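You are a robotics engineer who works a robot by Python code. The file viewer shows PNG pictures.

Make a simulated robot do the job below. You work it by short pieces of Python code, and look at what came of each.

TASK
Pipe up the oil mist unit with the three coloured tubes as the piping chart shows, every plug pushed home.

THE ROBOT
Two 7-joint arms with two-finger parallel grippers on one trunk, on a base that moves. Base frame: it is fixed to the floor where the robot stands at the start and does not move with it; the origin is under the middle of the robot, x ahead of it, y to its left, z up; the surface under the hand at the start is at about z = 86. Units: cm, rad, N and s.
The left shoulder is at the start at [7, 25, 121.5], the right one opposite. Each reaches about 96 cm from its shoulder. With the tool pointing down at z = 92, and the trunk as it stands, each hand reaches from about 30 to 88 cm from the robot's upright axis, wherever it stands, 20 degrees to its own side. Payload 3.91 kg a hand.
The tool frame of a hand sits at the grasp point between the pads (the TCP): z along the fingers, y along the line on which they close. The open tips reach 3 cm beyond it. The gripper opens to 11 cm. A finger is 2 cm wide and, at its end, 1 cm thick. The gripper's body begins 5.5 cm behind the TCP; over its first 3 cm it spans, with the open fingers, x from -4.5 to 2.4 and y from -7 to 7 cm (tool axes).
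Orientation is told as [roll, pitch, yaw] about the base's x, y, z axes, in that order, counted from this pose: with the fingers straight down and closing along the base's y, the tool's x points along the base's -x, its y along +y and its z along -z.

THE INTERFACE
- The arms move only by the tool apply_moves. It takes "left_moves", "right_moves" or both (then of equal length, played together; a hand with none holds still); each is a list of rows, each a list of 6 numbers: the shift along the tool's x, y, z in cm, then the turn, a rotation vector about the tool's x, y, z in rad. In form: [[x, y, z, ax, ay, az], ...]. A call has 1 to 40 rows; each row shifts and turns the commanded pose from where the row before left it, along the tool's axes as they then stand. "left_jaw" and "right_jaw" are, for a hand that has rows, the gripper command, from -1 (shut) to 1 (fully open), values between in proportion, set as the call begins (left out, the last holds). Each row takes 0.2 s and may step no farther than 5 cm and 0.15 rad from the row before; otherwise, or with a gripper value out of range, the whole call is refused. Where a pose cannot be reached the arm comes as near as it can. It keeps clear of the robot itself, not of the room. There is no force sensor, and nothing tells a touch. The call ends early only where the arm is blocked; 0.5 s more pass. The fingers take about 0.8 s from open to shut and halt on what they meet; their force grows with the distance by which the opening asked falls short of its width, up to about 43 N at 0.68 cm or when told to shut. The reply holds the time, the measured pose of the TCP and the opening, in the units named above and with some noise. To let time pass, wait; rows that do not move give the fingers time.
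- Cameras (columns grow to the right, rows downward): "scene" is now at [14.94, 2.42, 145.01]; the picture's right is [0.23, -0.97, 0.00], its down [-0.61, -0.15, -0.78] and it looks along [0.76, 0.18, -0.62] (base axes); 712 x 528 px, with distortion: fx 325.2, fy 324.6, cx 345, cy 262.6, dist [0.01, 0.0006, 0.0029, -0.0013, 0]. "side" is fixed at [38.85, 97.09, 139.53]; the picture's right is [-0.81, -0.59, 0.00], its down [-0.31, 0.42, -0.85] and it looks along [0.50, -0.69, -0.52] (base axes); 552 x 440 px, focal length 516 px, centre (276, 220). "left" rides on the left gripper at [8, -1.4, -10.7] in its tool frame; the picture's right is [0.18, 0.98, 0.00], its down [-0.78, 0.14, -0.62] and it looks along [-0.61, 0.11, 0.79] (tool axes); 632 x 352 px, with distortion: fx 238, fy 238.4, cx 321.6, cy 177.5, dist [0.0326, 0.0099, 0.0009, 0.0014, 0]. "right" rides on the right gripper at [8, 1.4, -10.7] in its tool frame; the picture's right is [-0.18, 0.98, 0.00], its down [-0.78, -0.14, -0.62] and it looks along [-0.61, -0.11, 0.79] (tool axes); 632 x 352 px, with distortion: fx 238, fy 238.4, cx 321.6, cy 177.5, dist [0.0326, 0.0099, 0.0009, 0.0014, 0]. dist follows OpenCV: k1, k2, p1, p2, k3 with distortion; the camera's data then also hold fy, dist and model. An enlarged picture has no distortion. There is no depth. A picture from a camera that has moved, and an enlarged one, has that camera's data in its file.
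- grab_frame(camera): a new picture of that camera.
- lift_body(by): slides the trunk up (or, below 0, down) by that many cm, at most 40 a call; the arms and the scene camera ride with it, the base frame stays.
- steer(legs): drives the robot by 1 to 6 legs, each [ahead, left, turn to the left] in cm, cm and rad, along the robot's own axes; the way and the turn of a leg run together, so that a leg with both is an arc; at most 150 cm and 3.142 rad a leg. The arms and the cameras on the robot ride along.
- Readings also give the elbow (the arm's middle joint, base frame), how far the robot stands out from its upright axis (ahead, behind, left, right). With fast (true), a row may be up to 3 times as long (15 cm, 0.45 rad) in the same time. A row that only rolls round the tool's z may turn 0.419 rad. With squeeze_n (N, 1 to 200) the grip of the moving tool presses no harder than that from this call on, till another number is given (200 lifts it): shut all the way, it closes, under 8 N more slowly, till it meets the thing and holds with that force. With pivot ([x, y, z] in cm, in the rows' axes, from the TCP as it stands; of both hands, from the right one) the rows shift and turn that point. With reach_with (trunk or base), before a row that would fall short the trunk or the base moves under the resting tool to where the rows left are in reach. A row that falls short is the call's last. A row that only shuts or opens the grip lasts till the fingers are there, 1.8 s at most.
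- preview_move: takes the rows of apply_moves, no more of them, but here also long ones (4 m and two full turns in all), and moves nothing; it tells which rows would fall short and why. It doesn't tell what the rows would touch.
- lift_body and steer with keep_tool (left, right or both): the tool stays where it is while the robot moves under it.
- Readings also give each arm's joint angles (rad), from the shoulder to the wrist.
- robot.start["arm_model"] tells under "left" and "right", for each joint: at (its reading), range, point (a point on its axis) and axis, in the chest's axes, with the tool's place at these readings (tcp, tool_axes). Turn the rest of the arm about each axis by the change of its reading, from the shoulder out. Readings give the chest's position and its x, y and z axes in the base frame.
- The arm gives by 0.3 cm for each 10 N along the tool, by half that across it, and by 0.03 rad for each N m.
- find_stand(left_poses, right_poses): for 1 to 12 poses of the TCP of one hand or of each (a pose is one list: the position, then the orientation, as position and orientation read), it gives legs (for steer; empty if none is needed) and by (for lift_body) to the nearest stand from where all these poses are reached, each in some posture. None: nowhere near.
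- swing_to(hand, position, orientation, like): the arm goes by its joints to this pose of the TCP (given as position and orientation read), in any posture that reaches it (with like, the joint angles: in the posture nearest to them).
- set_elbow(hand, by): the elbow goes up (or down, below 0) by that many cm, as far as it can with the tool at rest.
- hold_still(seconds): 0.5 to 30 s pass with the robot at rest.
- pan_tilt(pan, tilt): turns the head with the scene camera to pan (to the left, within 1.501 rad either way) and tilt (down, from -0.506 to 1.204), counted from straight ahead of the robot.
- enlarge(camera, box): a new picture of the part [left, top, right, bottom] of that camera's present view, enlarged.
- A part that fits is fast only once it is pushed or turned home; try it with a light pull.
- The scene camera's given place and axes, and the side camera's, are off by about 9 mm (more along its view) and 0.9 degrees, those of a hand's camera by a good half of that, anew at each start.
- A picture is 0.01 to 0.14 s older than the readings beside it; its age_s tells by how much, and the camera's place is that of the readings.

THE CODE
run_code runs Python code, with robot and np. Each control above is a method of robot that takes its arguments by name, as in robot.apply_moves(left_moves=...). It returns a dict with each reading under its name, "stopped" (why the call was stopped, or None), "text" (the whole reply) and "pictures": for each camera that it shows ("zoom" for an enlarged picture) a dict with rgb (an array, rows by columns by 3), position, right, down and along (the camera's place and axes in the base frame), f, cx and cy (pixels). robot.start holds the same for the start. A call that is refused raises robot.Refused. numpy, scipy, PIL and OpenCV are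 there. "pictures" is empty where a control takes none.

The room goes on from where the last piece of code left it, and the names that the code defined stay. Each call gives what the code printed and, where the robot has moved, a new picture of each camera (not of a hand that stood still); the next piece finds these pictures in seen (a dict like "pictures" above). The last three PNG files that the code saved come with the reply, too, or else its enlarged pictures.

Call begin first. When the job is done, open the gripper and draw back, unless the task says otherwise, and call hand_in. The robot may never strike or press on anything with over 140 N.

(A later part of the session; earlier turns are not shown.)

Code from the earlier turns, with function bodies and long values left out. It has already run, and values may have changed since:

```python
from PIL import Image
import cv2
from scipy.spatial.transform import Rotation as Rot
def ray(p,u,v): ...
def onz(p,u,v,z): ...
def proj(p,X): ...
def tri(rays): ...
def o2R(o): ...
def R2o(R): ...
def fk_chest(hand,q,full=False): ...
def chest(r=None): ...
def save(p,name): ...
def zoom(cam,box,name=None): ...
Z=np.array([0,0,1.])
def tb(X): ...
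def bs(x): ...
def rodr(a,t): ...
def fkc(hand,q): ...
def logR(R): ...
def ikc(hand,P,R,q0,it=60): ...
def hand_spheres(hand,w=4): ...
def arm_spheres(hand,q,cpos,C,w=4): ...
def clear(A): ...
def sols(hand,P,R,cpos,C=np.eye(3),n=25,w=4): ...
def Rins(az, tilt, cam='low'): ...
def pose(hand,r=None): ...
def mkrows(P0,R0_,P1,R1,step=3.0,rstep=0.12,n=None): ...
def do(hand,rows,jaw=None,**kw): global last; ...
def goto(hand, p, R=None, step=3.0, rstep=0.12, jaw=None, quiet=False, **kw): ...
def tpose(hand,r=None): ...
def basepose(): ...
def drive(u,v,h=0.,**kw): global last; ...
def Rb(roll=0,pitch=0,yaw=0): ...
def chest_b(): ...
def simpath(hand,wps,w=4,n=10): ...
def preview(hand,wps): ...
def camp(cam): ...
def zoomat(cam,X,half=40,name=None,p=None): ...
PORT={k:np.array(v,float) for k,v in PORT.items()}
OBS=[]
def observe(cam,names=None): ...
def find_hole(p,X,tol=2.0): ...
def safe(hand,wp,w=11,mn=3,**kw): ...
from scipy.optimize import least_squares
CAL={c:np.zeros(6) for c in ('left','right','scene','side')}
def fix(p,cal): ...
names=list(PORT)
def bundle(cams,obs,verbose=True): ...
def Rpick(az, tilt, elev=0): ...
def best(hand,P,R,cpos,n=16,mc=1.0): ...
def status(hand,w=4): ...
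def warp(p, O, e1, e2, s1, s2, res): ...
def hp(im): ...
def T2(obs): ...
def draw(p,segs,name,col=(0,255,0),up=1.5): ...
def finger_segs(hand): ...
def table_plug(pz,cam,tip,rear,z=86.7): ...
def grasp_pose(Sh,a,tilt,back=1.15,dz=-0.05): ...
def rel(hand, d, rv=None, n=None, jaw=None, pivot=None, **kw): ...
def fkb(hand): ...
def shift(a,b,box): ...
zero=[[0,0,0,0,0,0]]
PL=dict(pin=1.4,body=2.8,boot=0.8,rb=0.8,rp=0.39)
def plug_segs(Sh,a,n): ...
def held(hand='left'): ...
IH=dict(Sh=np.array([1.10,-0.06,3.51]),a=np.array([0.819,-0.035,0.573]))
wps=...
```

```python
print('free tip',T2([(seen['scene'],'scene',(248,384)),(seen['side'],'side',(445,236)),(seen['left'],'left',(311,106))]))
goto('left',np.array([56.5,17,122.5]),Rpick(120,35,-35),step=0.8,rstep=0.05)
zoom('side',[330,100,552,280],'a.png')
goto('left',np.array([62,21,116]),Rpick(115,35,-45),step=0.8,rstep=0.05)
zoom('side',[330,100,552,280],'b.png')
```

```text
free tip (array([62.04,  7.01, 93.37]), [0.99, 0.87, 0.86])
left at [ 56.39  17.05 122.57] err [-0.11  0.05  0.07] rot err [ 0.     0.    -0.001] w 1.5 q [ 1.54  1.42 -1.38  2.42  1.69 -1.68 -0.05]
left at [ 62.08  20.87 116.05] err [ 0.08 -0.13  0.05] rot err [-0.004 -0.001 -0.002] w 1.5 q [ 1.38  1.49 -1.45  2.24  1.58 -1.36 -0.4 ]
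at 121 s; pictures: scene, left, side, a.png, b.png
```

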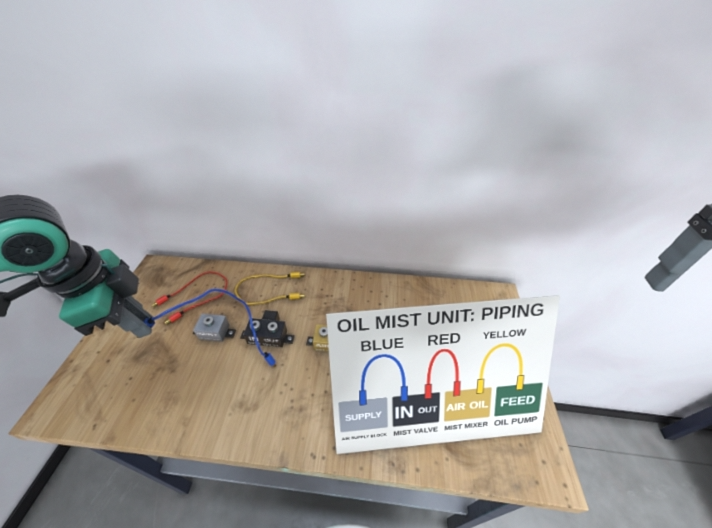

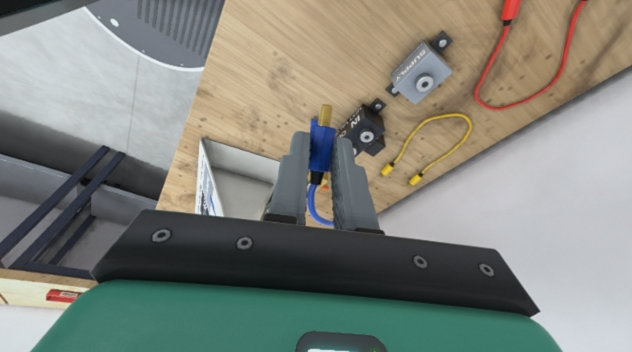

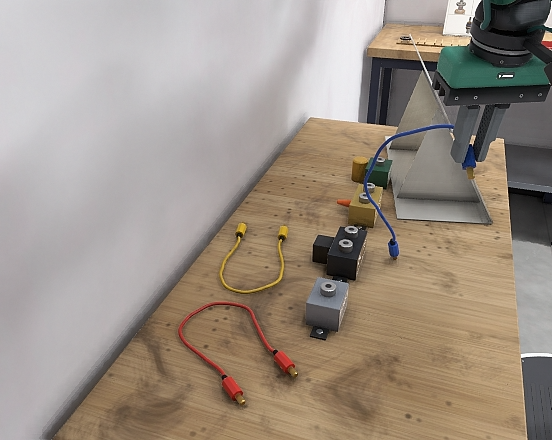

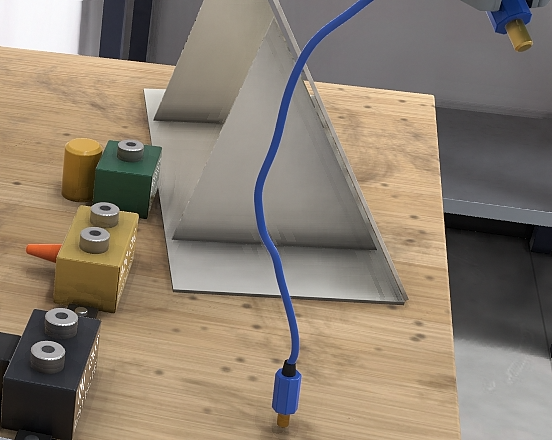

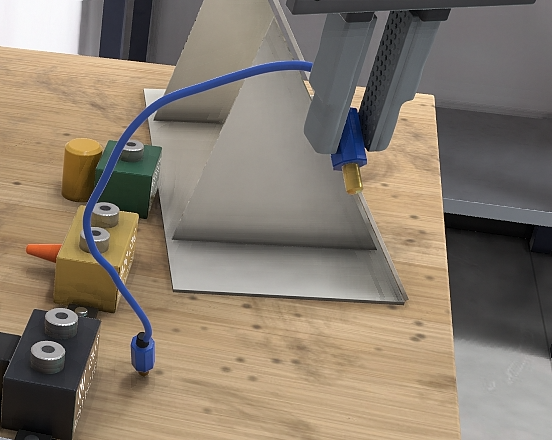

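```python
wps=[(np.array([63,24,116]),Rpick(70,35,-50)),(np.array([66,25,108]),Rpick(65,35,-65)),(np.array([78.5,25.5,100]),Rins(65,55))]
simpath('left',wps,2)
if preview('left',wps[:2]):
    goto('left',*wps[0],step=0.8,rstep=0.05);zoom('side',[330,100,552,280],'a.png')
    goto('left',*wps[1],step=0.8,rstep=0.05);zoom('side',[330,130,552,310],'b.png')
```

```text
sim ok True clear chart/wall/bench [29.1 31.5 34.8] q [ 1.38  1.47 -1.45  2.05  1.78 -1.46 -1.37]
  sim ok True clear chart/wall/bench [30.6 27.2 25.1] q [ 1.24  1.36 -1.52  1.76  1.99 -1.36 -1.72]
  sim ok True clear chart/wall/bench [31.9 12.  10.9] q [ 1.11  0.87 -1.5   0.86  2.36 -1.68 -2.16]
  preview: every row is in reach
left at [ 63.    24.1  115.94] err [ 0.    0.1  -0.06] rot err [0.008 0.001 0.003] w 1.5 q [ 1.34  1.48 -1.41  2.06  1.78 -1.46 -1.37]
left at [ 65.97  25.12 108.07] err [-0.03  0.12  0.07] rot err [-0.009  0.    -0.006] w 1.5 q [ 1.18  1.37 -1.46  1.78  1.96 -1.36 -1.7 ]
at 131 s; pictures: scene, left, side, a.png, b.png
```

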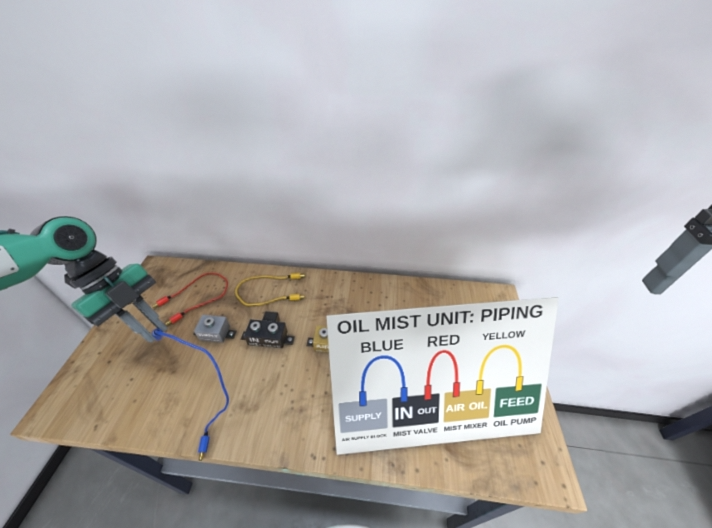

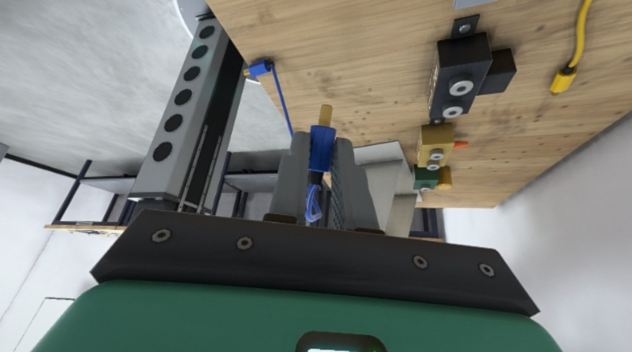

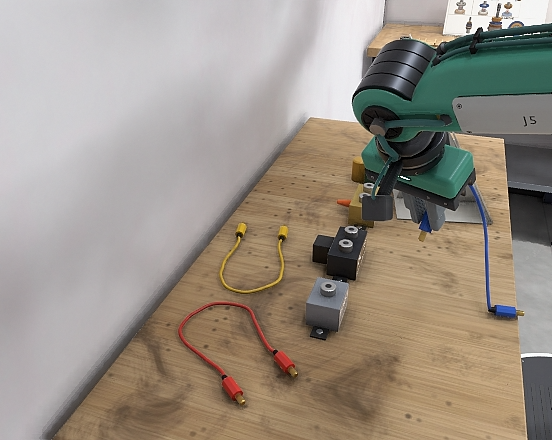

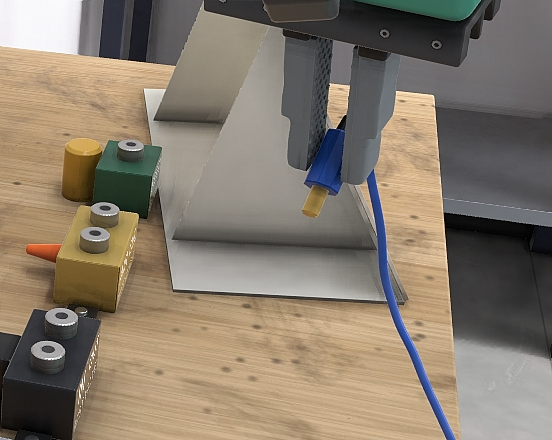

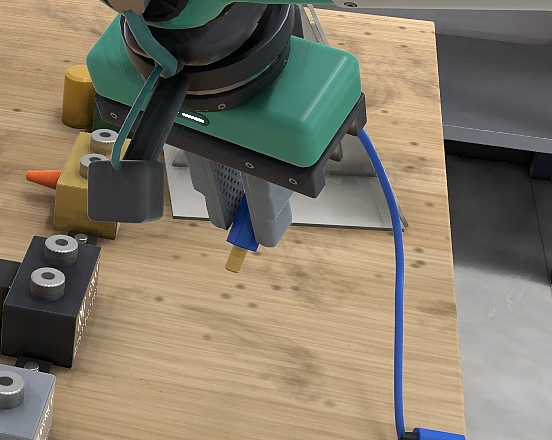

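```python
def ins_pose(port,az,gap,ih=None):
    ih=ih or IH
    a=ih['a'];tilt=np.degrees(np.arccos(a[2]))
    R=Rins(az,tilt,'low' if a[0]>0 else 'high');w=R@a;ax=np.cross(w,-Z);s=np.linalg.norm(ax)
    if s>1e-6: R=Rot.from_rotvec(ax/s*np.arcsin(s)).as_matrix()@R
    return PORT[port]+Z*(PL['pin']+gap)-R@ih['Sh'],R
wp=ins_pose('SUPPLY',75,2.0);print(wp[0])
safe('left',wp,2,step=0.8,rstep=0.05)
last=robot.hold_still(seconds=1)
def look(port,hand='left',cams=('scene',)):
    global LZ
    LZ={}
    X=PORT[port]+Z*1.5
    LZ[hand]=zoomat(hand,X,48)
    draw(fix(LZ[hand],hand),plug_segs(*held(hand))[2:4]+[[PORT[port]+0.5*np.array([np.cos(t),np.sin(t),0]) for t in np.linspace(0,6.3,20)]],'a.png')
    for c,nm in zip(cams,'bc'):
        LZ[c]=zoomat(c,X+Z*1,{'scene':44,'side':37}.get(c,40),nm+'.png')
    print('tip - port',(held(hand)[0]+held(hand)[1]*PL['pin']-PORT[port]).round(2),'axis',held(hand)[1].round(3))
look('SUPPLY',cams=('scene','side'))
```

```text
[78.164 25.502 98.309]
  sim ok True clear chart/wall/bench [32.  15.2  9.1] q [ 1.02  0.94 -1.42  0.95  2.4  -1.51 -2.1 ]
  preview: every row is in reach
left at [78.24 25.4  98.23] err [ 0.07 -0.1  -0.08] rot err [ 0.004 -0.005  0.003] w 1.5 q [ 1.01  0.96 -1.4   1.    2.39 -1.51 -2.07]
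tip - port [ 0.01 -0.08  1.93] axis [-0.005  0.001 -1.   ]
at 138 s; pictures: scene, left, side, a.png, b.png, c.png
```

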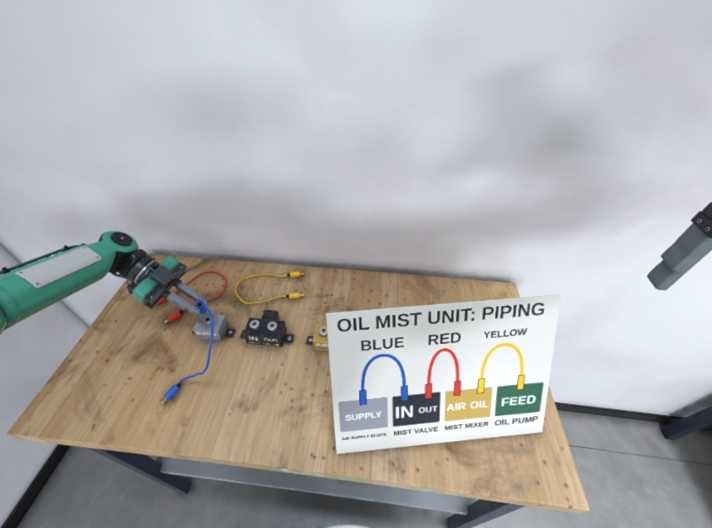

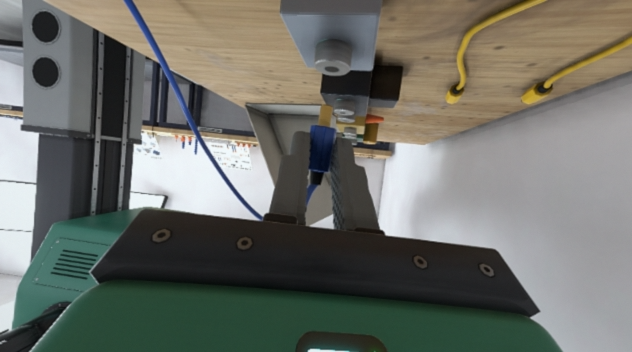

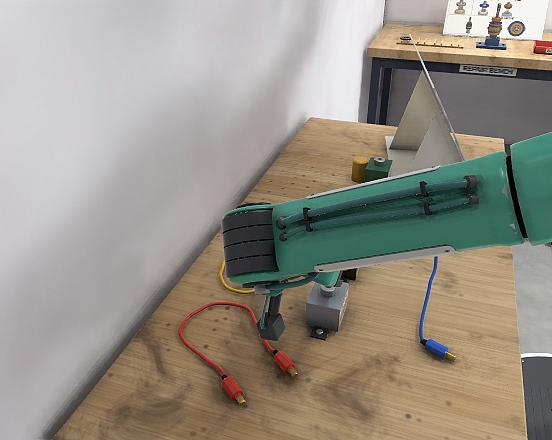

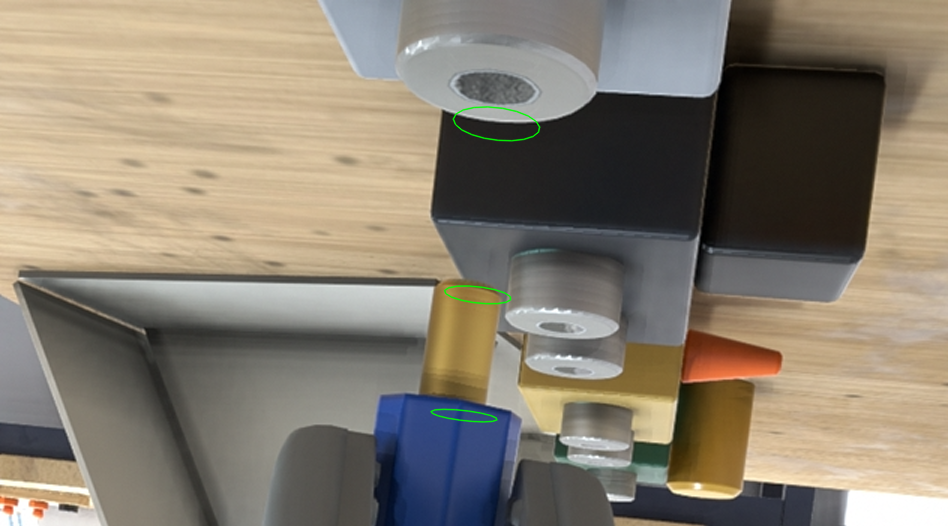

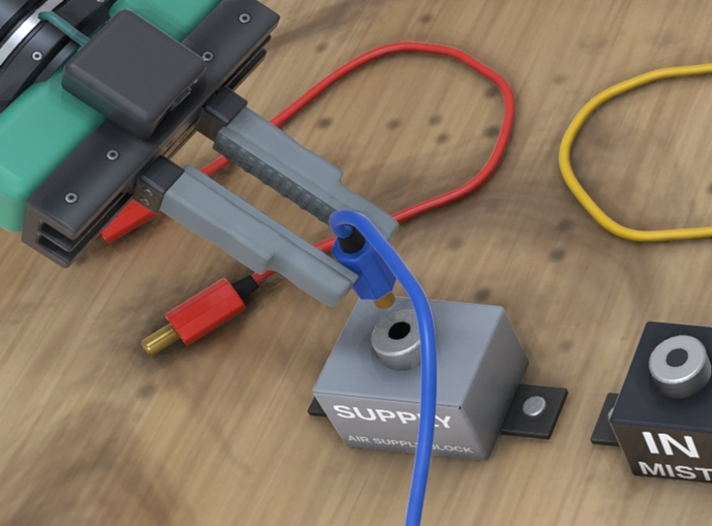

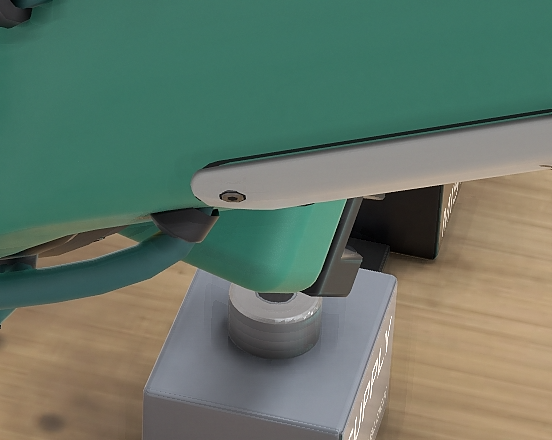

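```python
def addobs(cam,pz,n,uv,up=1.5):
    OBS.append(dict(cam=cam,n=n,p={k:v for k,v in pz.items() if k!='rgb'},uv=(np.array(uv)+0.5)/up-0.5,t=last['t']))
addobs('left',LZ['left'],'SUPPLY',(495,88));addobs('left',LZ['left'],'IN',(561,328));addobs('left',LZ['left'],'OUT',(573,371))
def bundle2(cams,obs,verbose=False):
    # ports on one line at one height; each view has its own small pose error
    ts=sorted(set((o['cam'],o['t']) for o in obs))
    x0=np.r_[77.66,0,91.8,[PORT[n][1] for n in names],np.concatenate([CAL[c] for c in cams]),np.zeros(6*len(ts))];k0=9+6*len(cams)
    def PX(x,i): return np.array([x[0]+x[1]*x[3+i],x[3+i],x[2]])
    def res(x):
        r=[]
        for o in obs:
            X=PX(x,names.index(o['n']));cal=x[9+6*cams.index(o['cam']):][:6]+x[k0+6*ts.index((o['cam'],o['t'])):][:6]
            p=fix(o['p'],cal);d=(bs(X)-p['position'])@p['along']
            r.append((proj(p,bs(X))-o['uv'])*d/p['f']/0.02)
        pr=[x[9+6*i:15+6*i]/np.array([.5]*3+[.01]*3) for i in range(len(cams))]
        return np.r_[np.ravel(r),np.ravel(pr),(x[k0:].reshape(-1,6)/np.array([.08]*3+[.003]*3)).ravel()]
    s=least_squares(res,x0,loss='soft_l1',x_scale='jac',max_nfev=15);x=s.x
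    sd_=np.sqrt(np.diag(np.linalg.inv(s.jac.T@s.jac)))
    for i,n in enumerate(names): PORT[n]=PX(x,i)
    print({n:PORT[n].round(2).tolist() for n in names},sd_[:9].round(2))
    for i,c in enumerate(cams): CAL[c]=x[9+6*i:15+6*i].copy();print(c,CAL[c].round(4),sd_[9+6*i:15+6*i].round(4))
    print('rms',np.sqrt((s.fun[:2*len(obs)]**2).mean())*0.02,'view errs',x[k0:].reshape(-1,6).std(0).round(4))
bundle2(['left'],OBS)
rel('left',[0,0,-1.4],n=4)
look('SUPPLY')
```

```text
{'SUPPLY': [77.63, 23.38, 91.7], 'IN': [77.64, 11.6, 91.7], 'OUT': [77.65, 7.21, 91.7], 'AIR': [77.66, -5.39, 91.7], 'OIL': [77.66, -9.77, 91.7], 'FEED': [77.67, -22.53, 91.7]} [0.05 0.   0.13 0.06 0.05 0.05 0.05 0.06 0.09]
left [-0.08  -0.099  0.258 -0.005  0.007 -0.   ] [0.077 0.116 0.093 0.003 0.002 0.002]
rms 0.004404017093067661 view errs [0.039 0.03  0.039 0.001 0.001 0.001]
tip - port [ 0.05 -0.19  0.79] axis [-0.005  0.001 -1.   ]
at 140 s; pictures: scene, left, side, a.png, b.png
```

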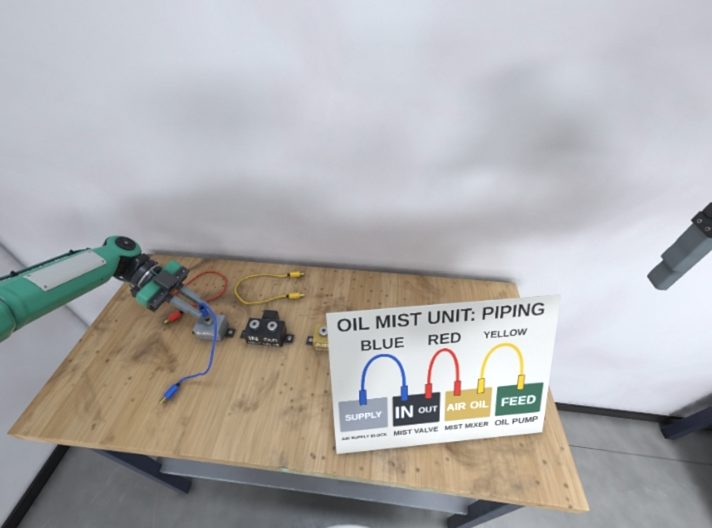

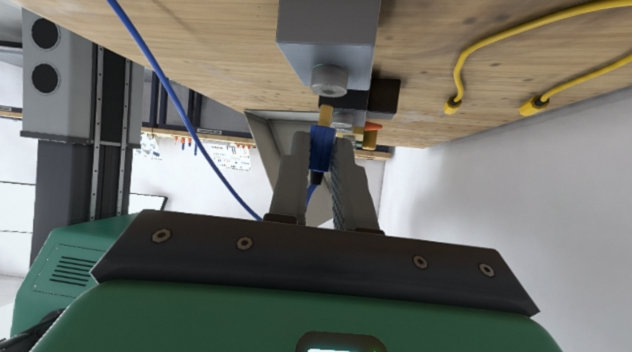

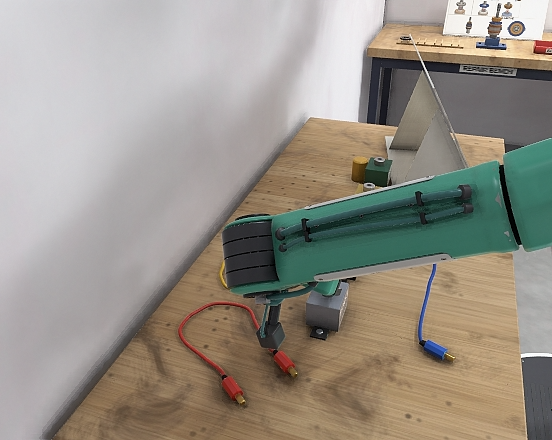

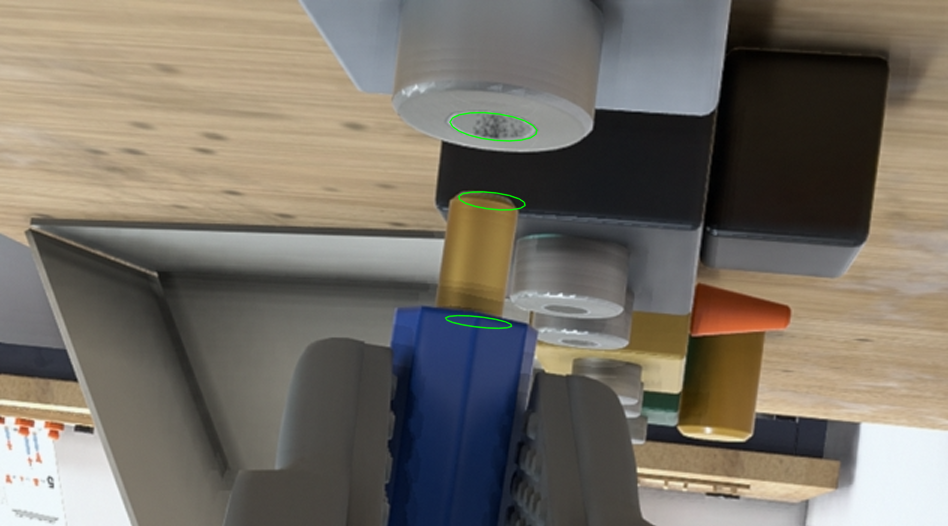

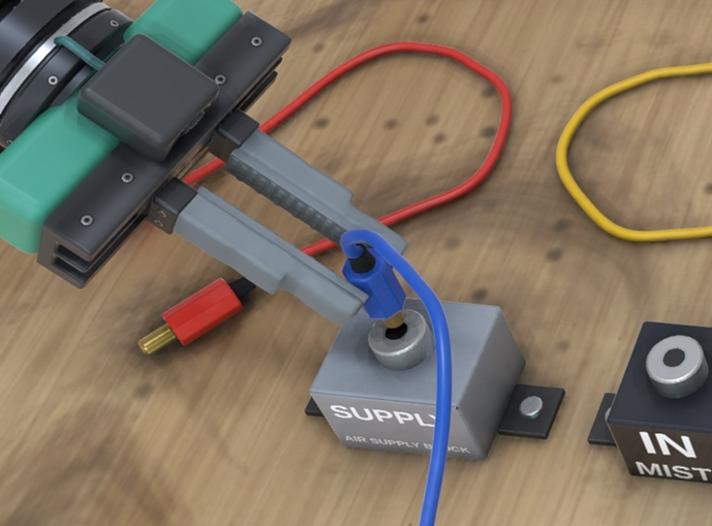

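```python
CROP={}
def crops(port,cams,name='a.png',span=2.4,N=600,up=0.7):
    tiles=[]
    for c in cams:
        p=fix(LZ[c],c);X=bs(PORT[port]+Z*up);uv=proj(p,X);s=p['f']/((X-p['position'])@p['along']);k=N/(2*span*s)
        if c in('scene','side'):
            h=find_hole(p,PORT[port],3)
            if h is not None: uv=uv+h[:2]-proj(p,bs(PORT[port]))
            elif c in CROP: uv=uv+CROP[c].get('off',0)
        M=np.array([[k,0,N/2-k*uv[0]],[0,k,N/2-k*uv[1]]])
        im=cv2.warpAffine(p['rgb'],M,(N,N),flags=cv2.INTER_CUBIC)
        q=dict(p);q['rgb']=im;q['f']=p['f']*k;q['cx']=p['cx']*k+M[0,2];q['cy']=p['cy']*k+M[1,2];q['off']=uv-proj(p,X);CROP[c]=q
        tiles.append(im)
    Image.fromarray(np.hstack(tiles)).save(name)
def offset(port,obs,N=600):
    rays=[]
    for i,(c,(hole,tip)) in enumerate(obs.items()):
        q=CROP[c];hole=np.array(hole,float)-[N*i,0];tip=np.array(tip,float)-[N*i,0]
        uv=tip-hole+proj(q,bs(PORT[port]));rays.append(ray(q,*uv))
    X,e=tri(rays);d=tb(X)-PORT[port];print('tip - hole',d.round(2),e);return d
crops('SUPPLY',['left','scene'])
```

```text
at 140 s; pictures: a.png
```

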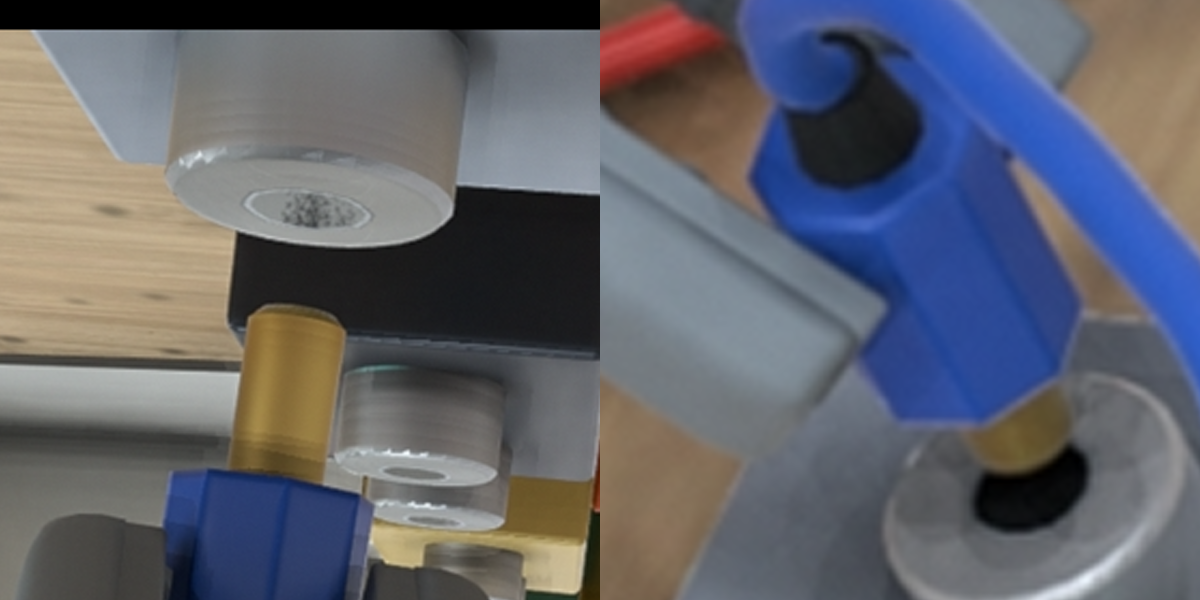

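```python
d=offset('SUPPLY',{'left':((309,208),(298,318)),'scene':((1031,486),(1027,440))})
rel('left',[-d[0],-d[1],-(d[2]-0.25)],n=3)
look('SUPPLY');crops('SUPPLY',['left','scene'],'c.png')
```

```text
tip - hole [-0.05 -0.26  0.79] [0.03, 0.03]
tip - port [0.09 0.05 0.22] axis [-0.004 -0.    -1.   ]
at 141 s; pictures: scene, left, side, a.png, b.png, c.png
```

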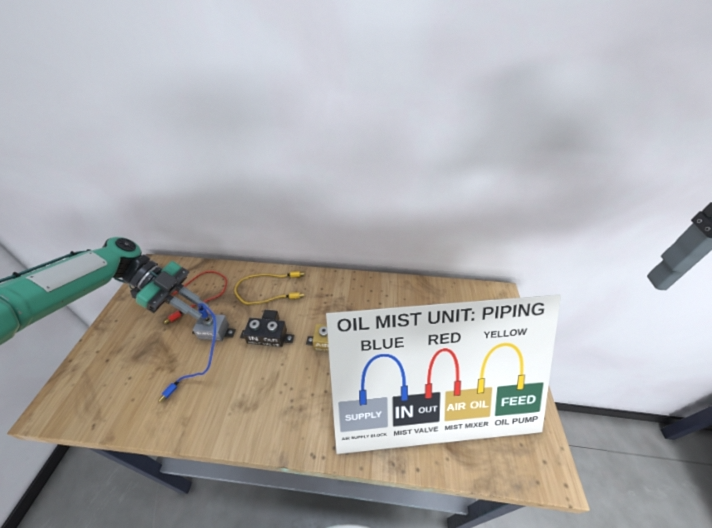

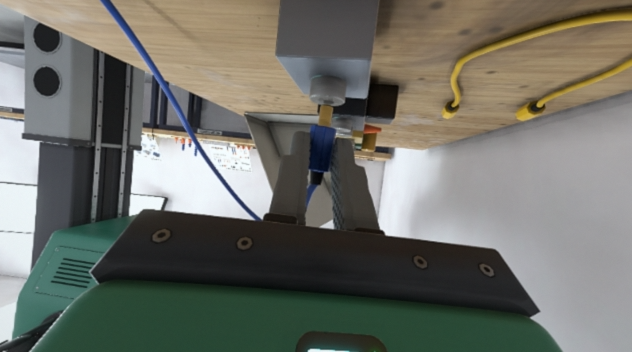

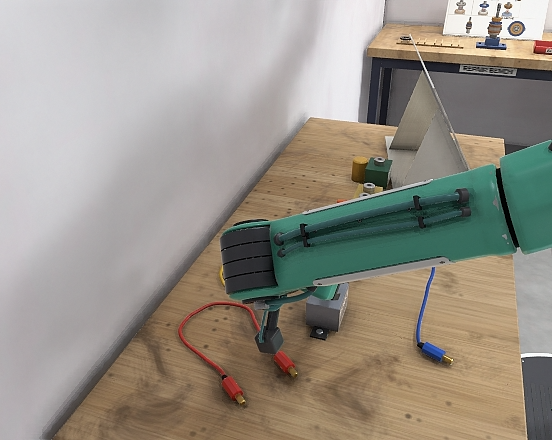

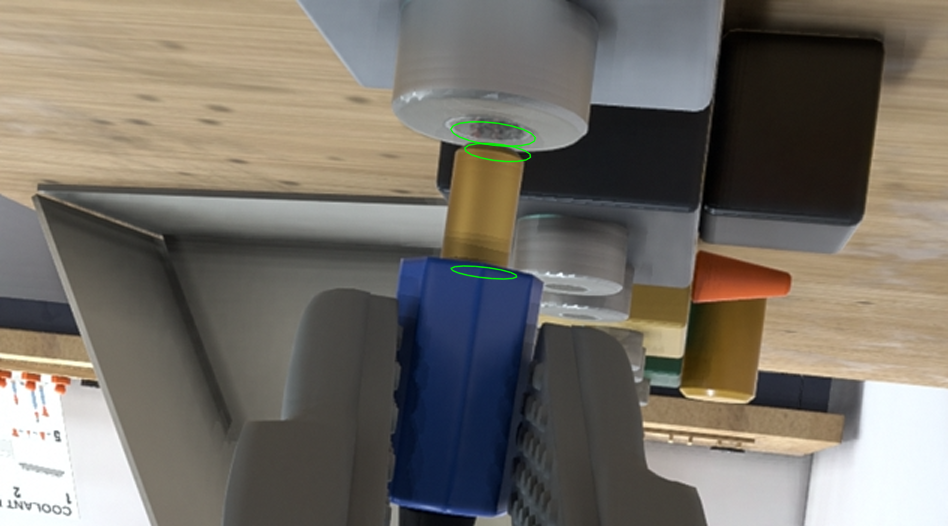

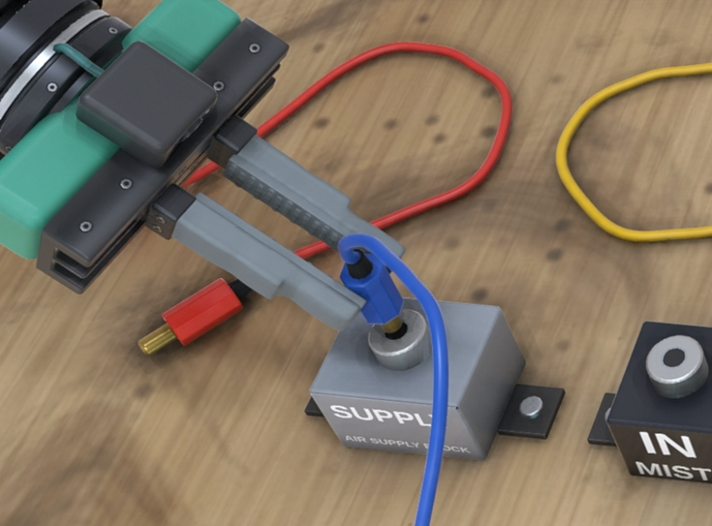

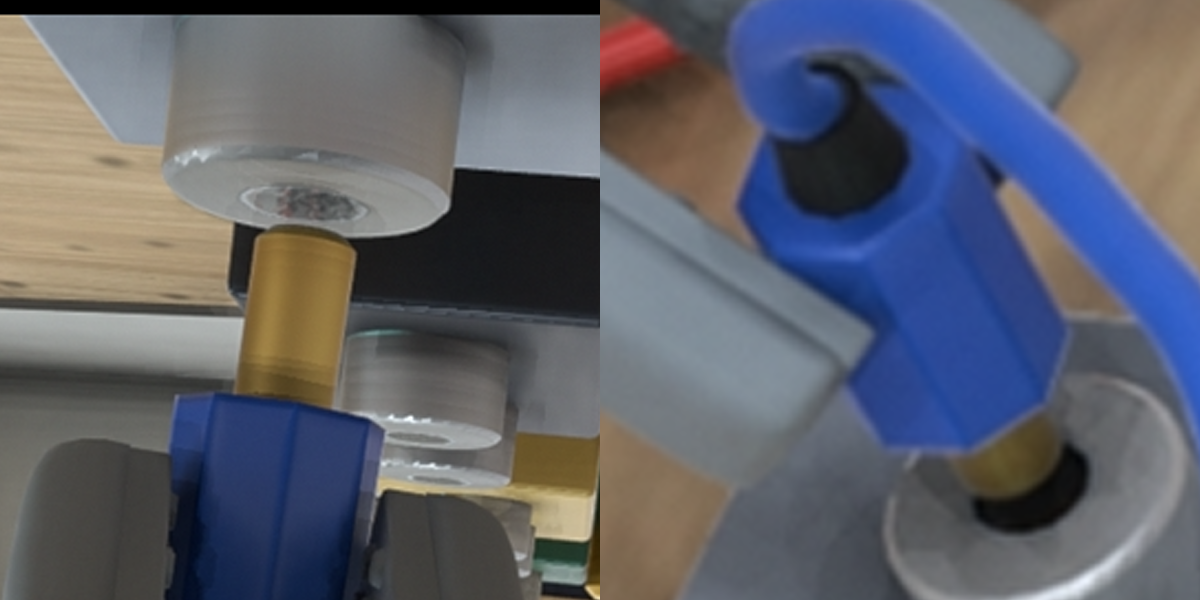

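```python
d=offset('SUPPLY',{'left':((305,204),(306,238)),'scene':((1031,486),(1015,465))})
tip_t=IH['Sh']+IH['a']*PL['pin']+np.array([0,-0.07,0]);IH['a']=np.array([0.819,-0.008,0.573]);IH['a']/=np.linalg.norm(IH['a']);IH['Sh']=tip_t-IH['a']*PL['pin']
Sh_,a_,_=held();rv=np.cross(a_,-Z);print(rv)
rel('left',[-d[0],-d[1],0],rv=rv,pivot=Sh_+a_*PL['pin'],n=2)
def tipz(port,hand='left'):
    Sh_,a_,_=held(hand);return (Sh_+a_*PL['pin']-PORT[port]).round(2)
print(tipz('SUPPLY'))
BOX=[262,72,388,142]
def strip(ims,name):
    Image.fromarray(np.hstack([i[:,160:480] for i in ims])).save(name)
ims=[zoom('left',BOX)['rgb']]
for k in range(2):
    rel('left',[0,0,-0.4],n=3);print(tipz('SUPPLY'),last['left_width']);ims.append(zoom('left',BOX)['rgb'])
look('SUPPLY');strip(ims,'a.png');crops('SUPPLY',['left','scene'],'c.png')
```

```text
tip - hole [0.03 0.05 0.27] [0.02, 0.02]
[ 0.008  0.022 -0.   ]
[-0.01  0.01  0.33]
[-0.06  0.06 -0.05] 1.5
[-0.06 -0.15 -0.47] 1.5
tip - port [-0.06 -0.15 -0.47] axis [ 0.    -0.002 -1.   ]
at 144 s; pictures: scene, left, side, b.png, a.png, c.png
```

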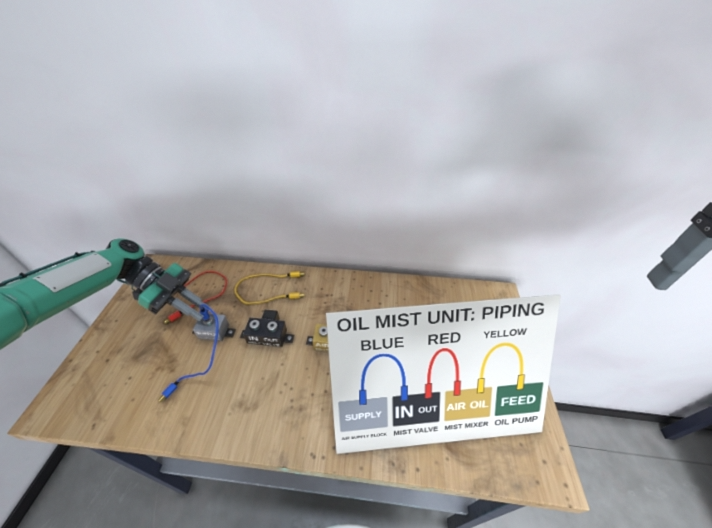

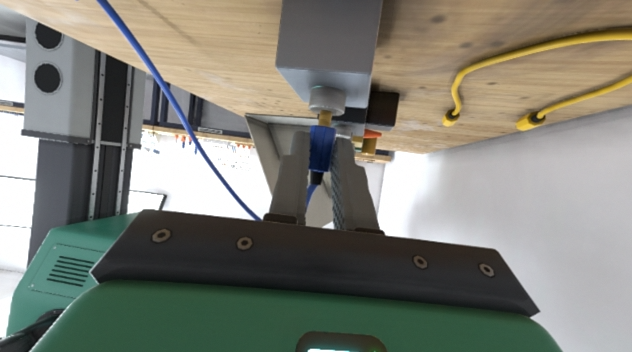

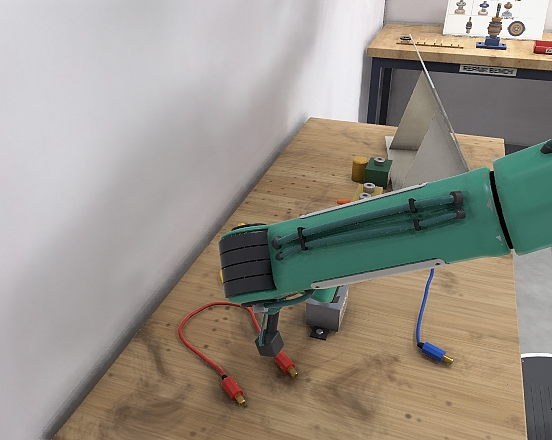

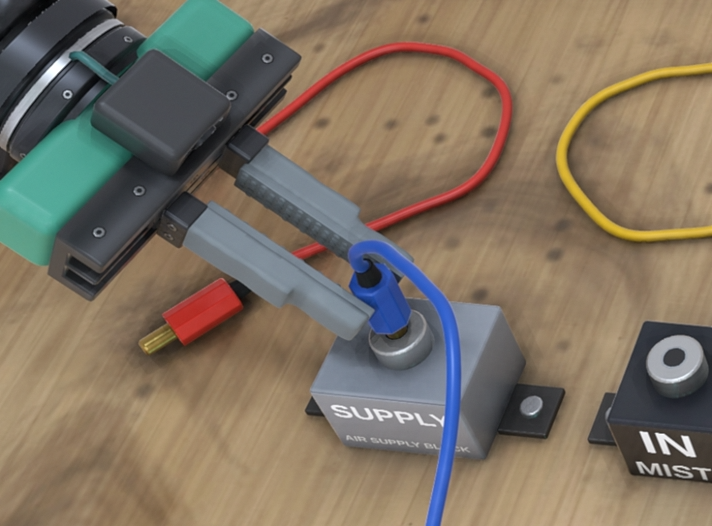

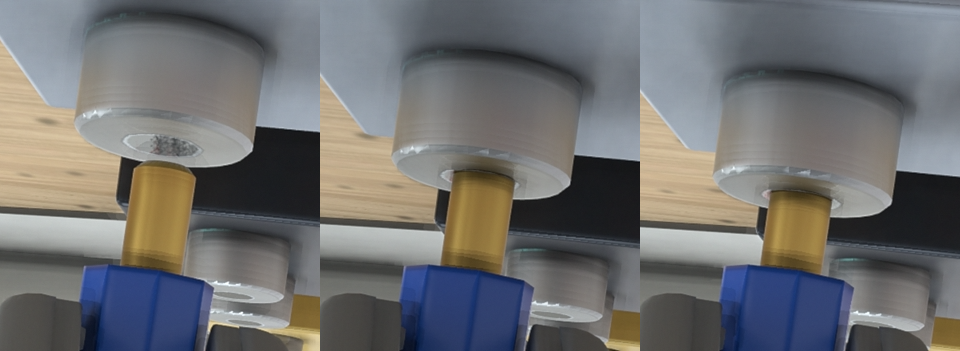

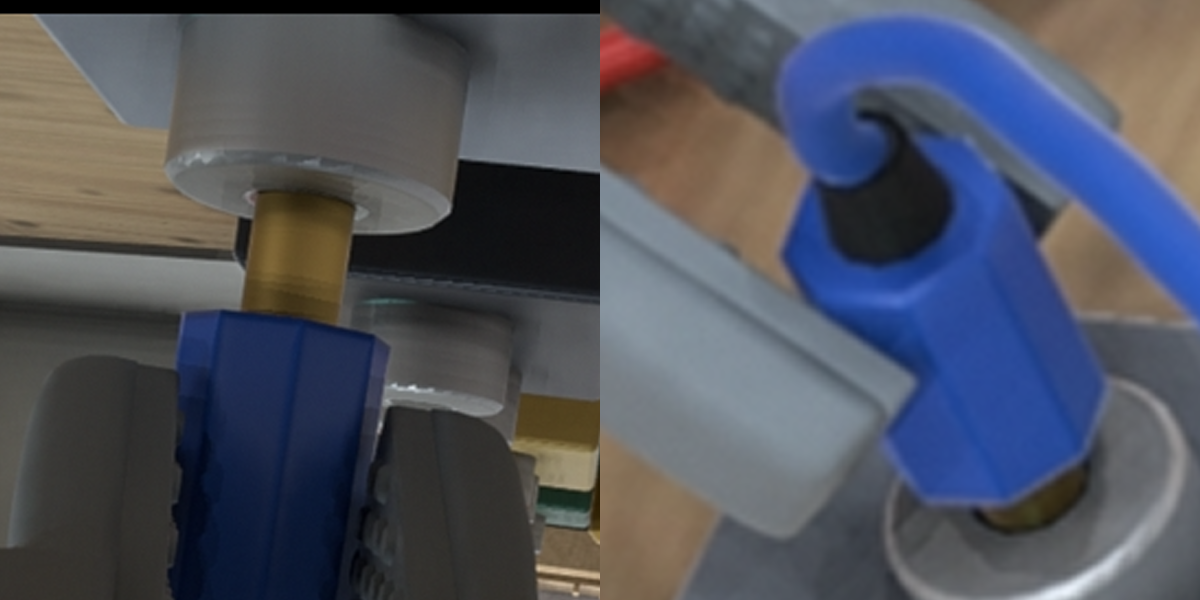

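```python
ims=[]
for dz in (0.35,0.35,0.3,0.25):
    rel('left',[0,0,-dz],n=3);print(tipz('SUPPLY'),last['left_width']);ims.append(zoom('left',BOX)['rgb'])
look('SUPPLY');strip(ims,'a.png');crops('SUPPLY',['left','scene'],'c.png')
```

```text
[-0.07 -0.11 -0.71] 1.5
[-0.11  0.15 -0.83] 1.5
[ 0.03  0.13 -0.94] 1.5
[ 0.04 -0.03 -1.24] 1.5
tip - port [ 0.04 -0.03 -1.24] axis [-0.003 -0.01  -1.   ]
at 148 s; pictures: scene, left, side, b.png, a.png, c.png
```

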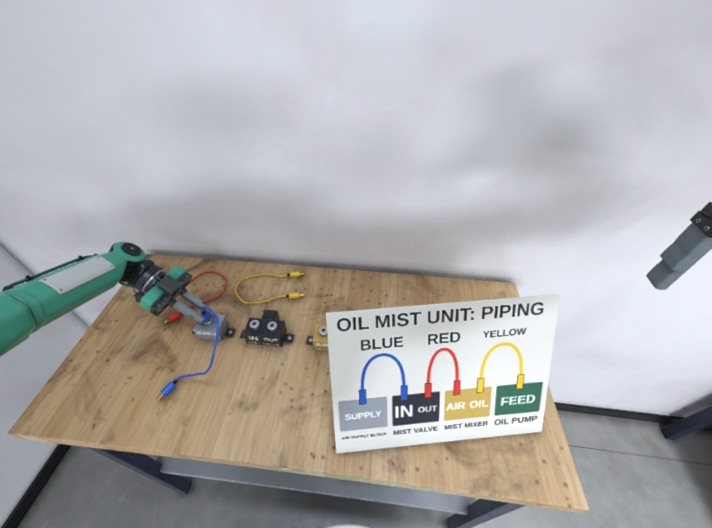

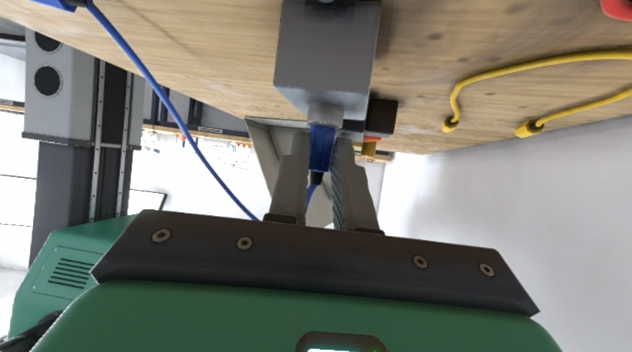

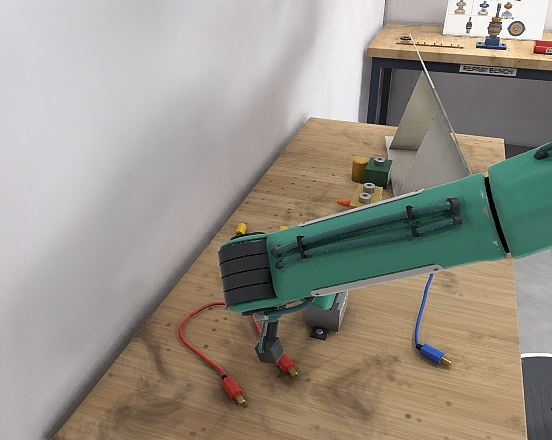

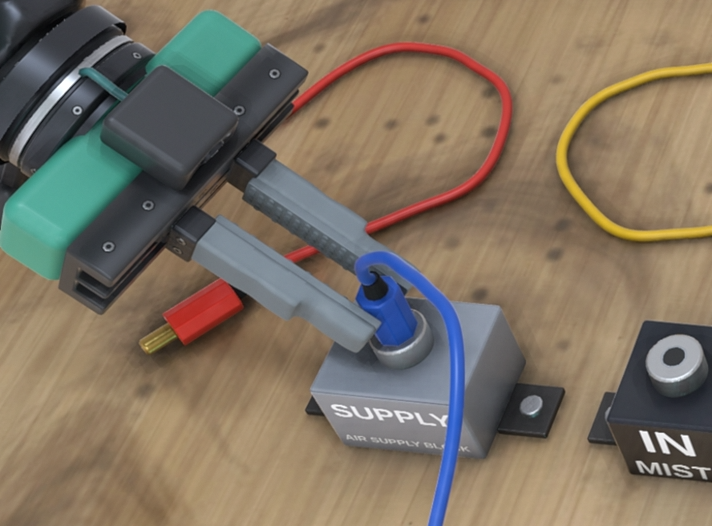

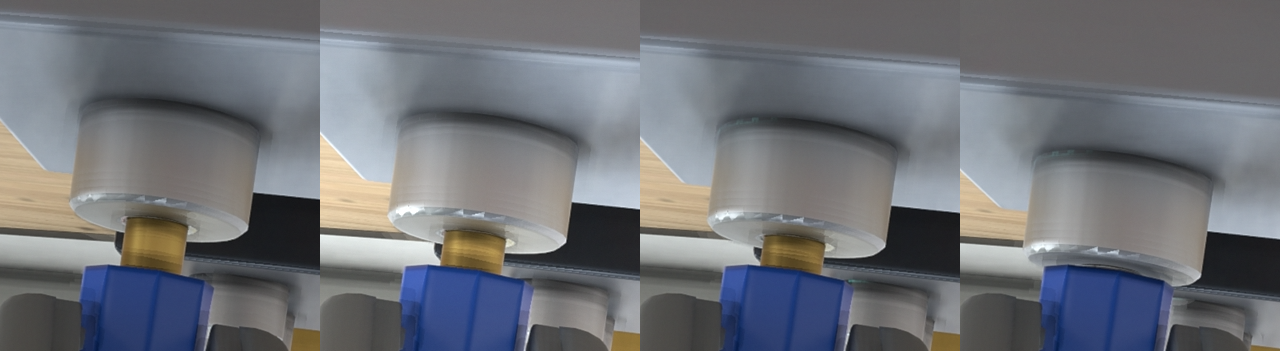

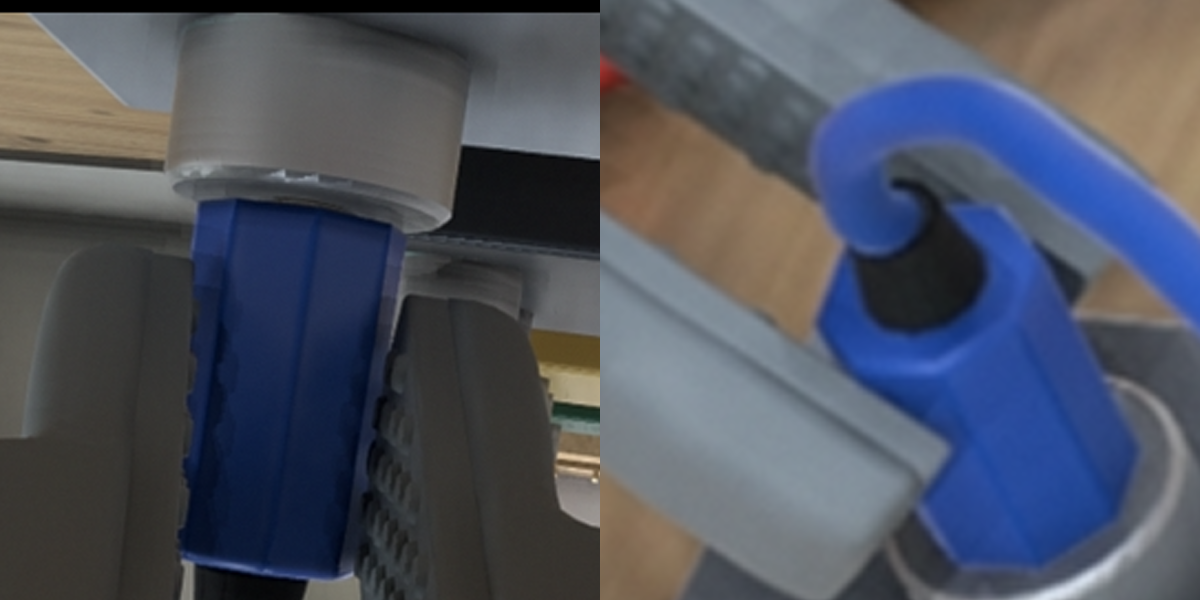

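```python
ims=[]
for dz in (0.25,0.2,-0.65,-0.2):
    rel('left',[0,0,-dz],n=3);print(tipz('SUPPLY'),last['left_width']);ims.append(zoom('left',BOX)['rgb'])
strip(ims,'a.png')
```

```text
[-0.05 -0.02 -1.36] 1.5
[-0.06 -0.01 -1.38] 1.5
[-0.04  0.03 -1.42] 1.5
[-0.04  0.03 -1.4 ] 1.5
at 151 s; pictures: scene, side, a.png
```

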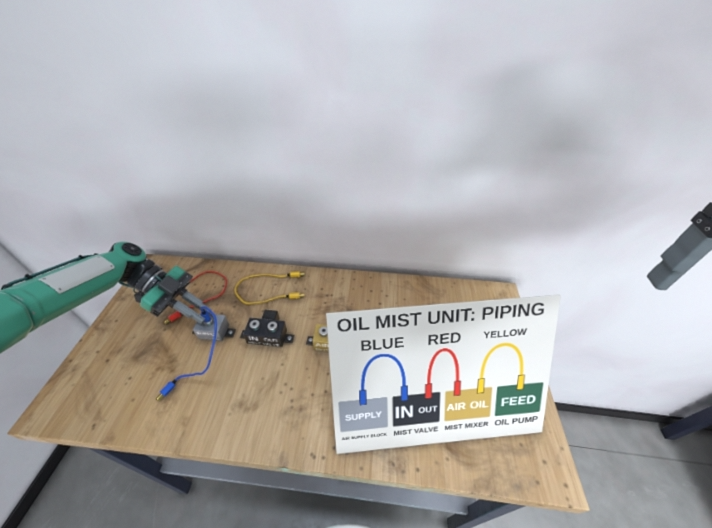

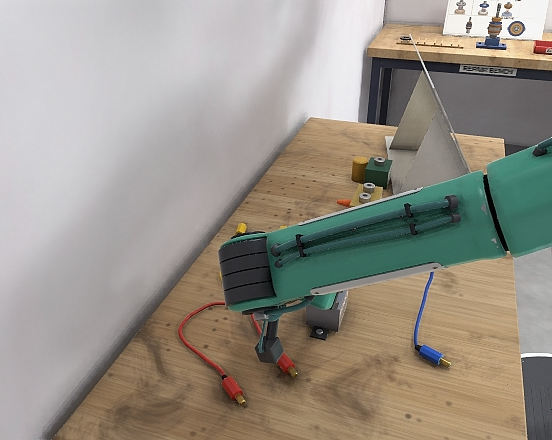

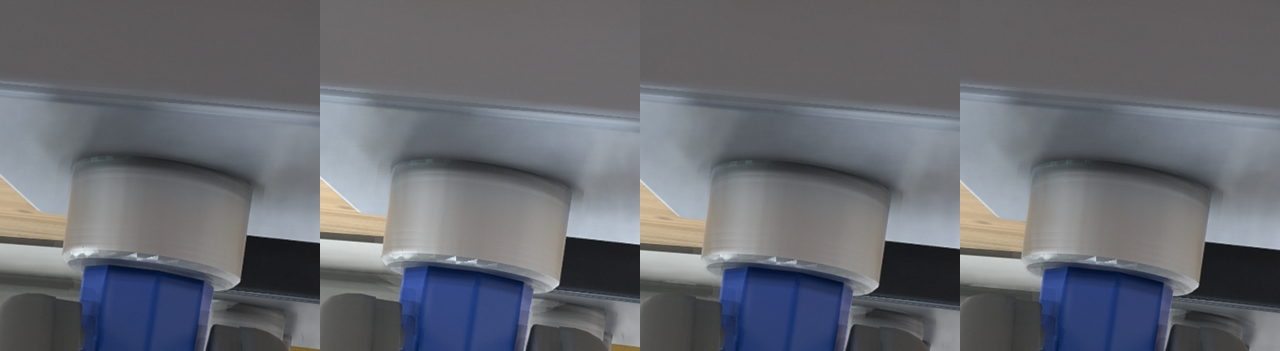

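```python
ims=[]
for dz in (-0.2,0.3):
    rel('left',[0,0,-dz],n=3);print(tipz('SUPPLY'),last['left_width']);ims.append(zoom('left',BOX)['rgb'])
do('left',zero*4,jaw=-0.35);print(last['left_width']);ims.append(zoom('left',BOX)['rgb'])
P,R=tpose('left')
rel('left',-R[:,2]*1.0+np.array([np.cos(1.31),np.sin(1.31),0])*2,n=4);ims.append(zoom('left',BOX)['rgb'])
strip(ims,'a.png')
rel('left',-R[:,2]*6+Z*3)
zoomat('scene',PORT['SUPPLY']+Z*2,60,'b.png')
```

```text
[-0.03  0.03 -1.4 ] 1.5
[-0.05  0.04 -1.4 ] 1.5
3.61
at 158 s; pictures: scene, left, side, a.png, b.png
```

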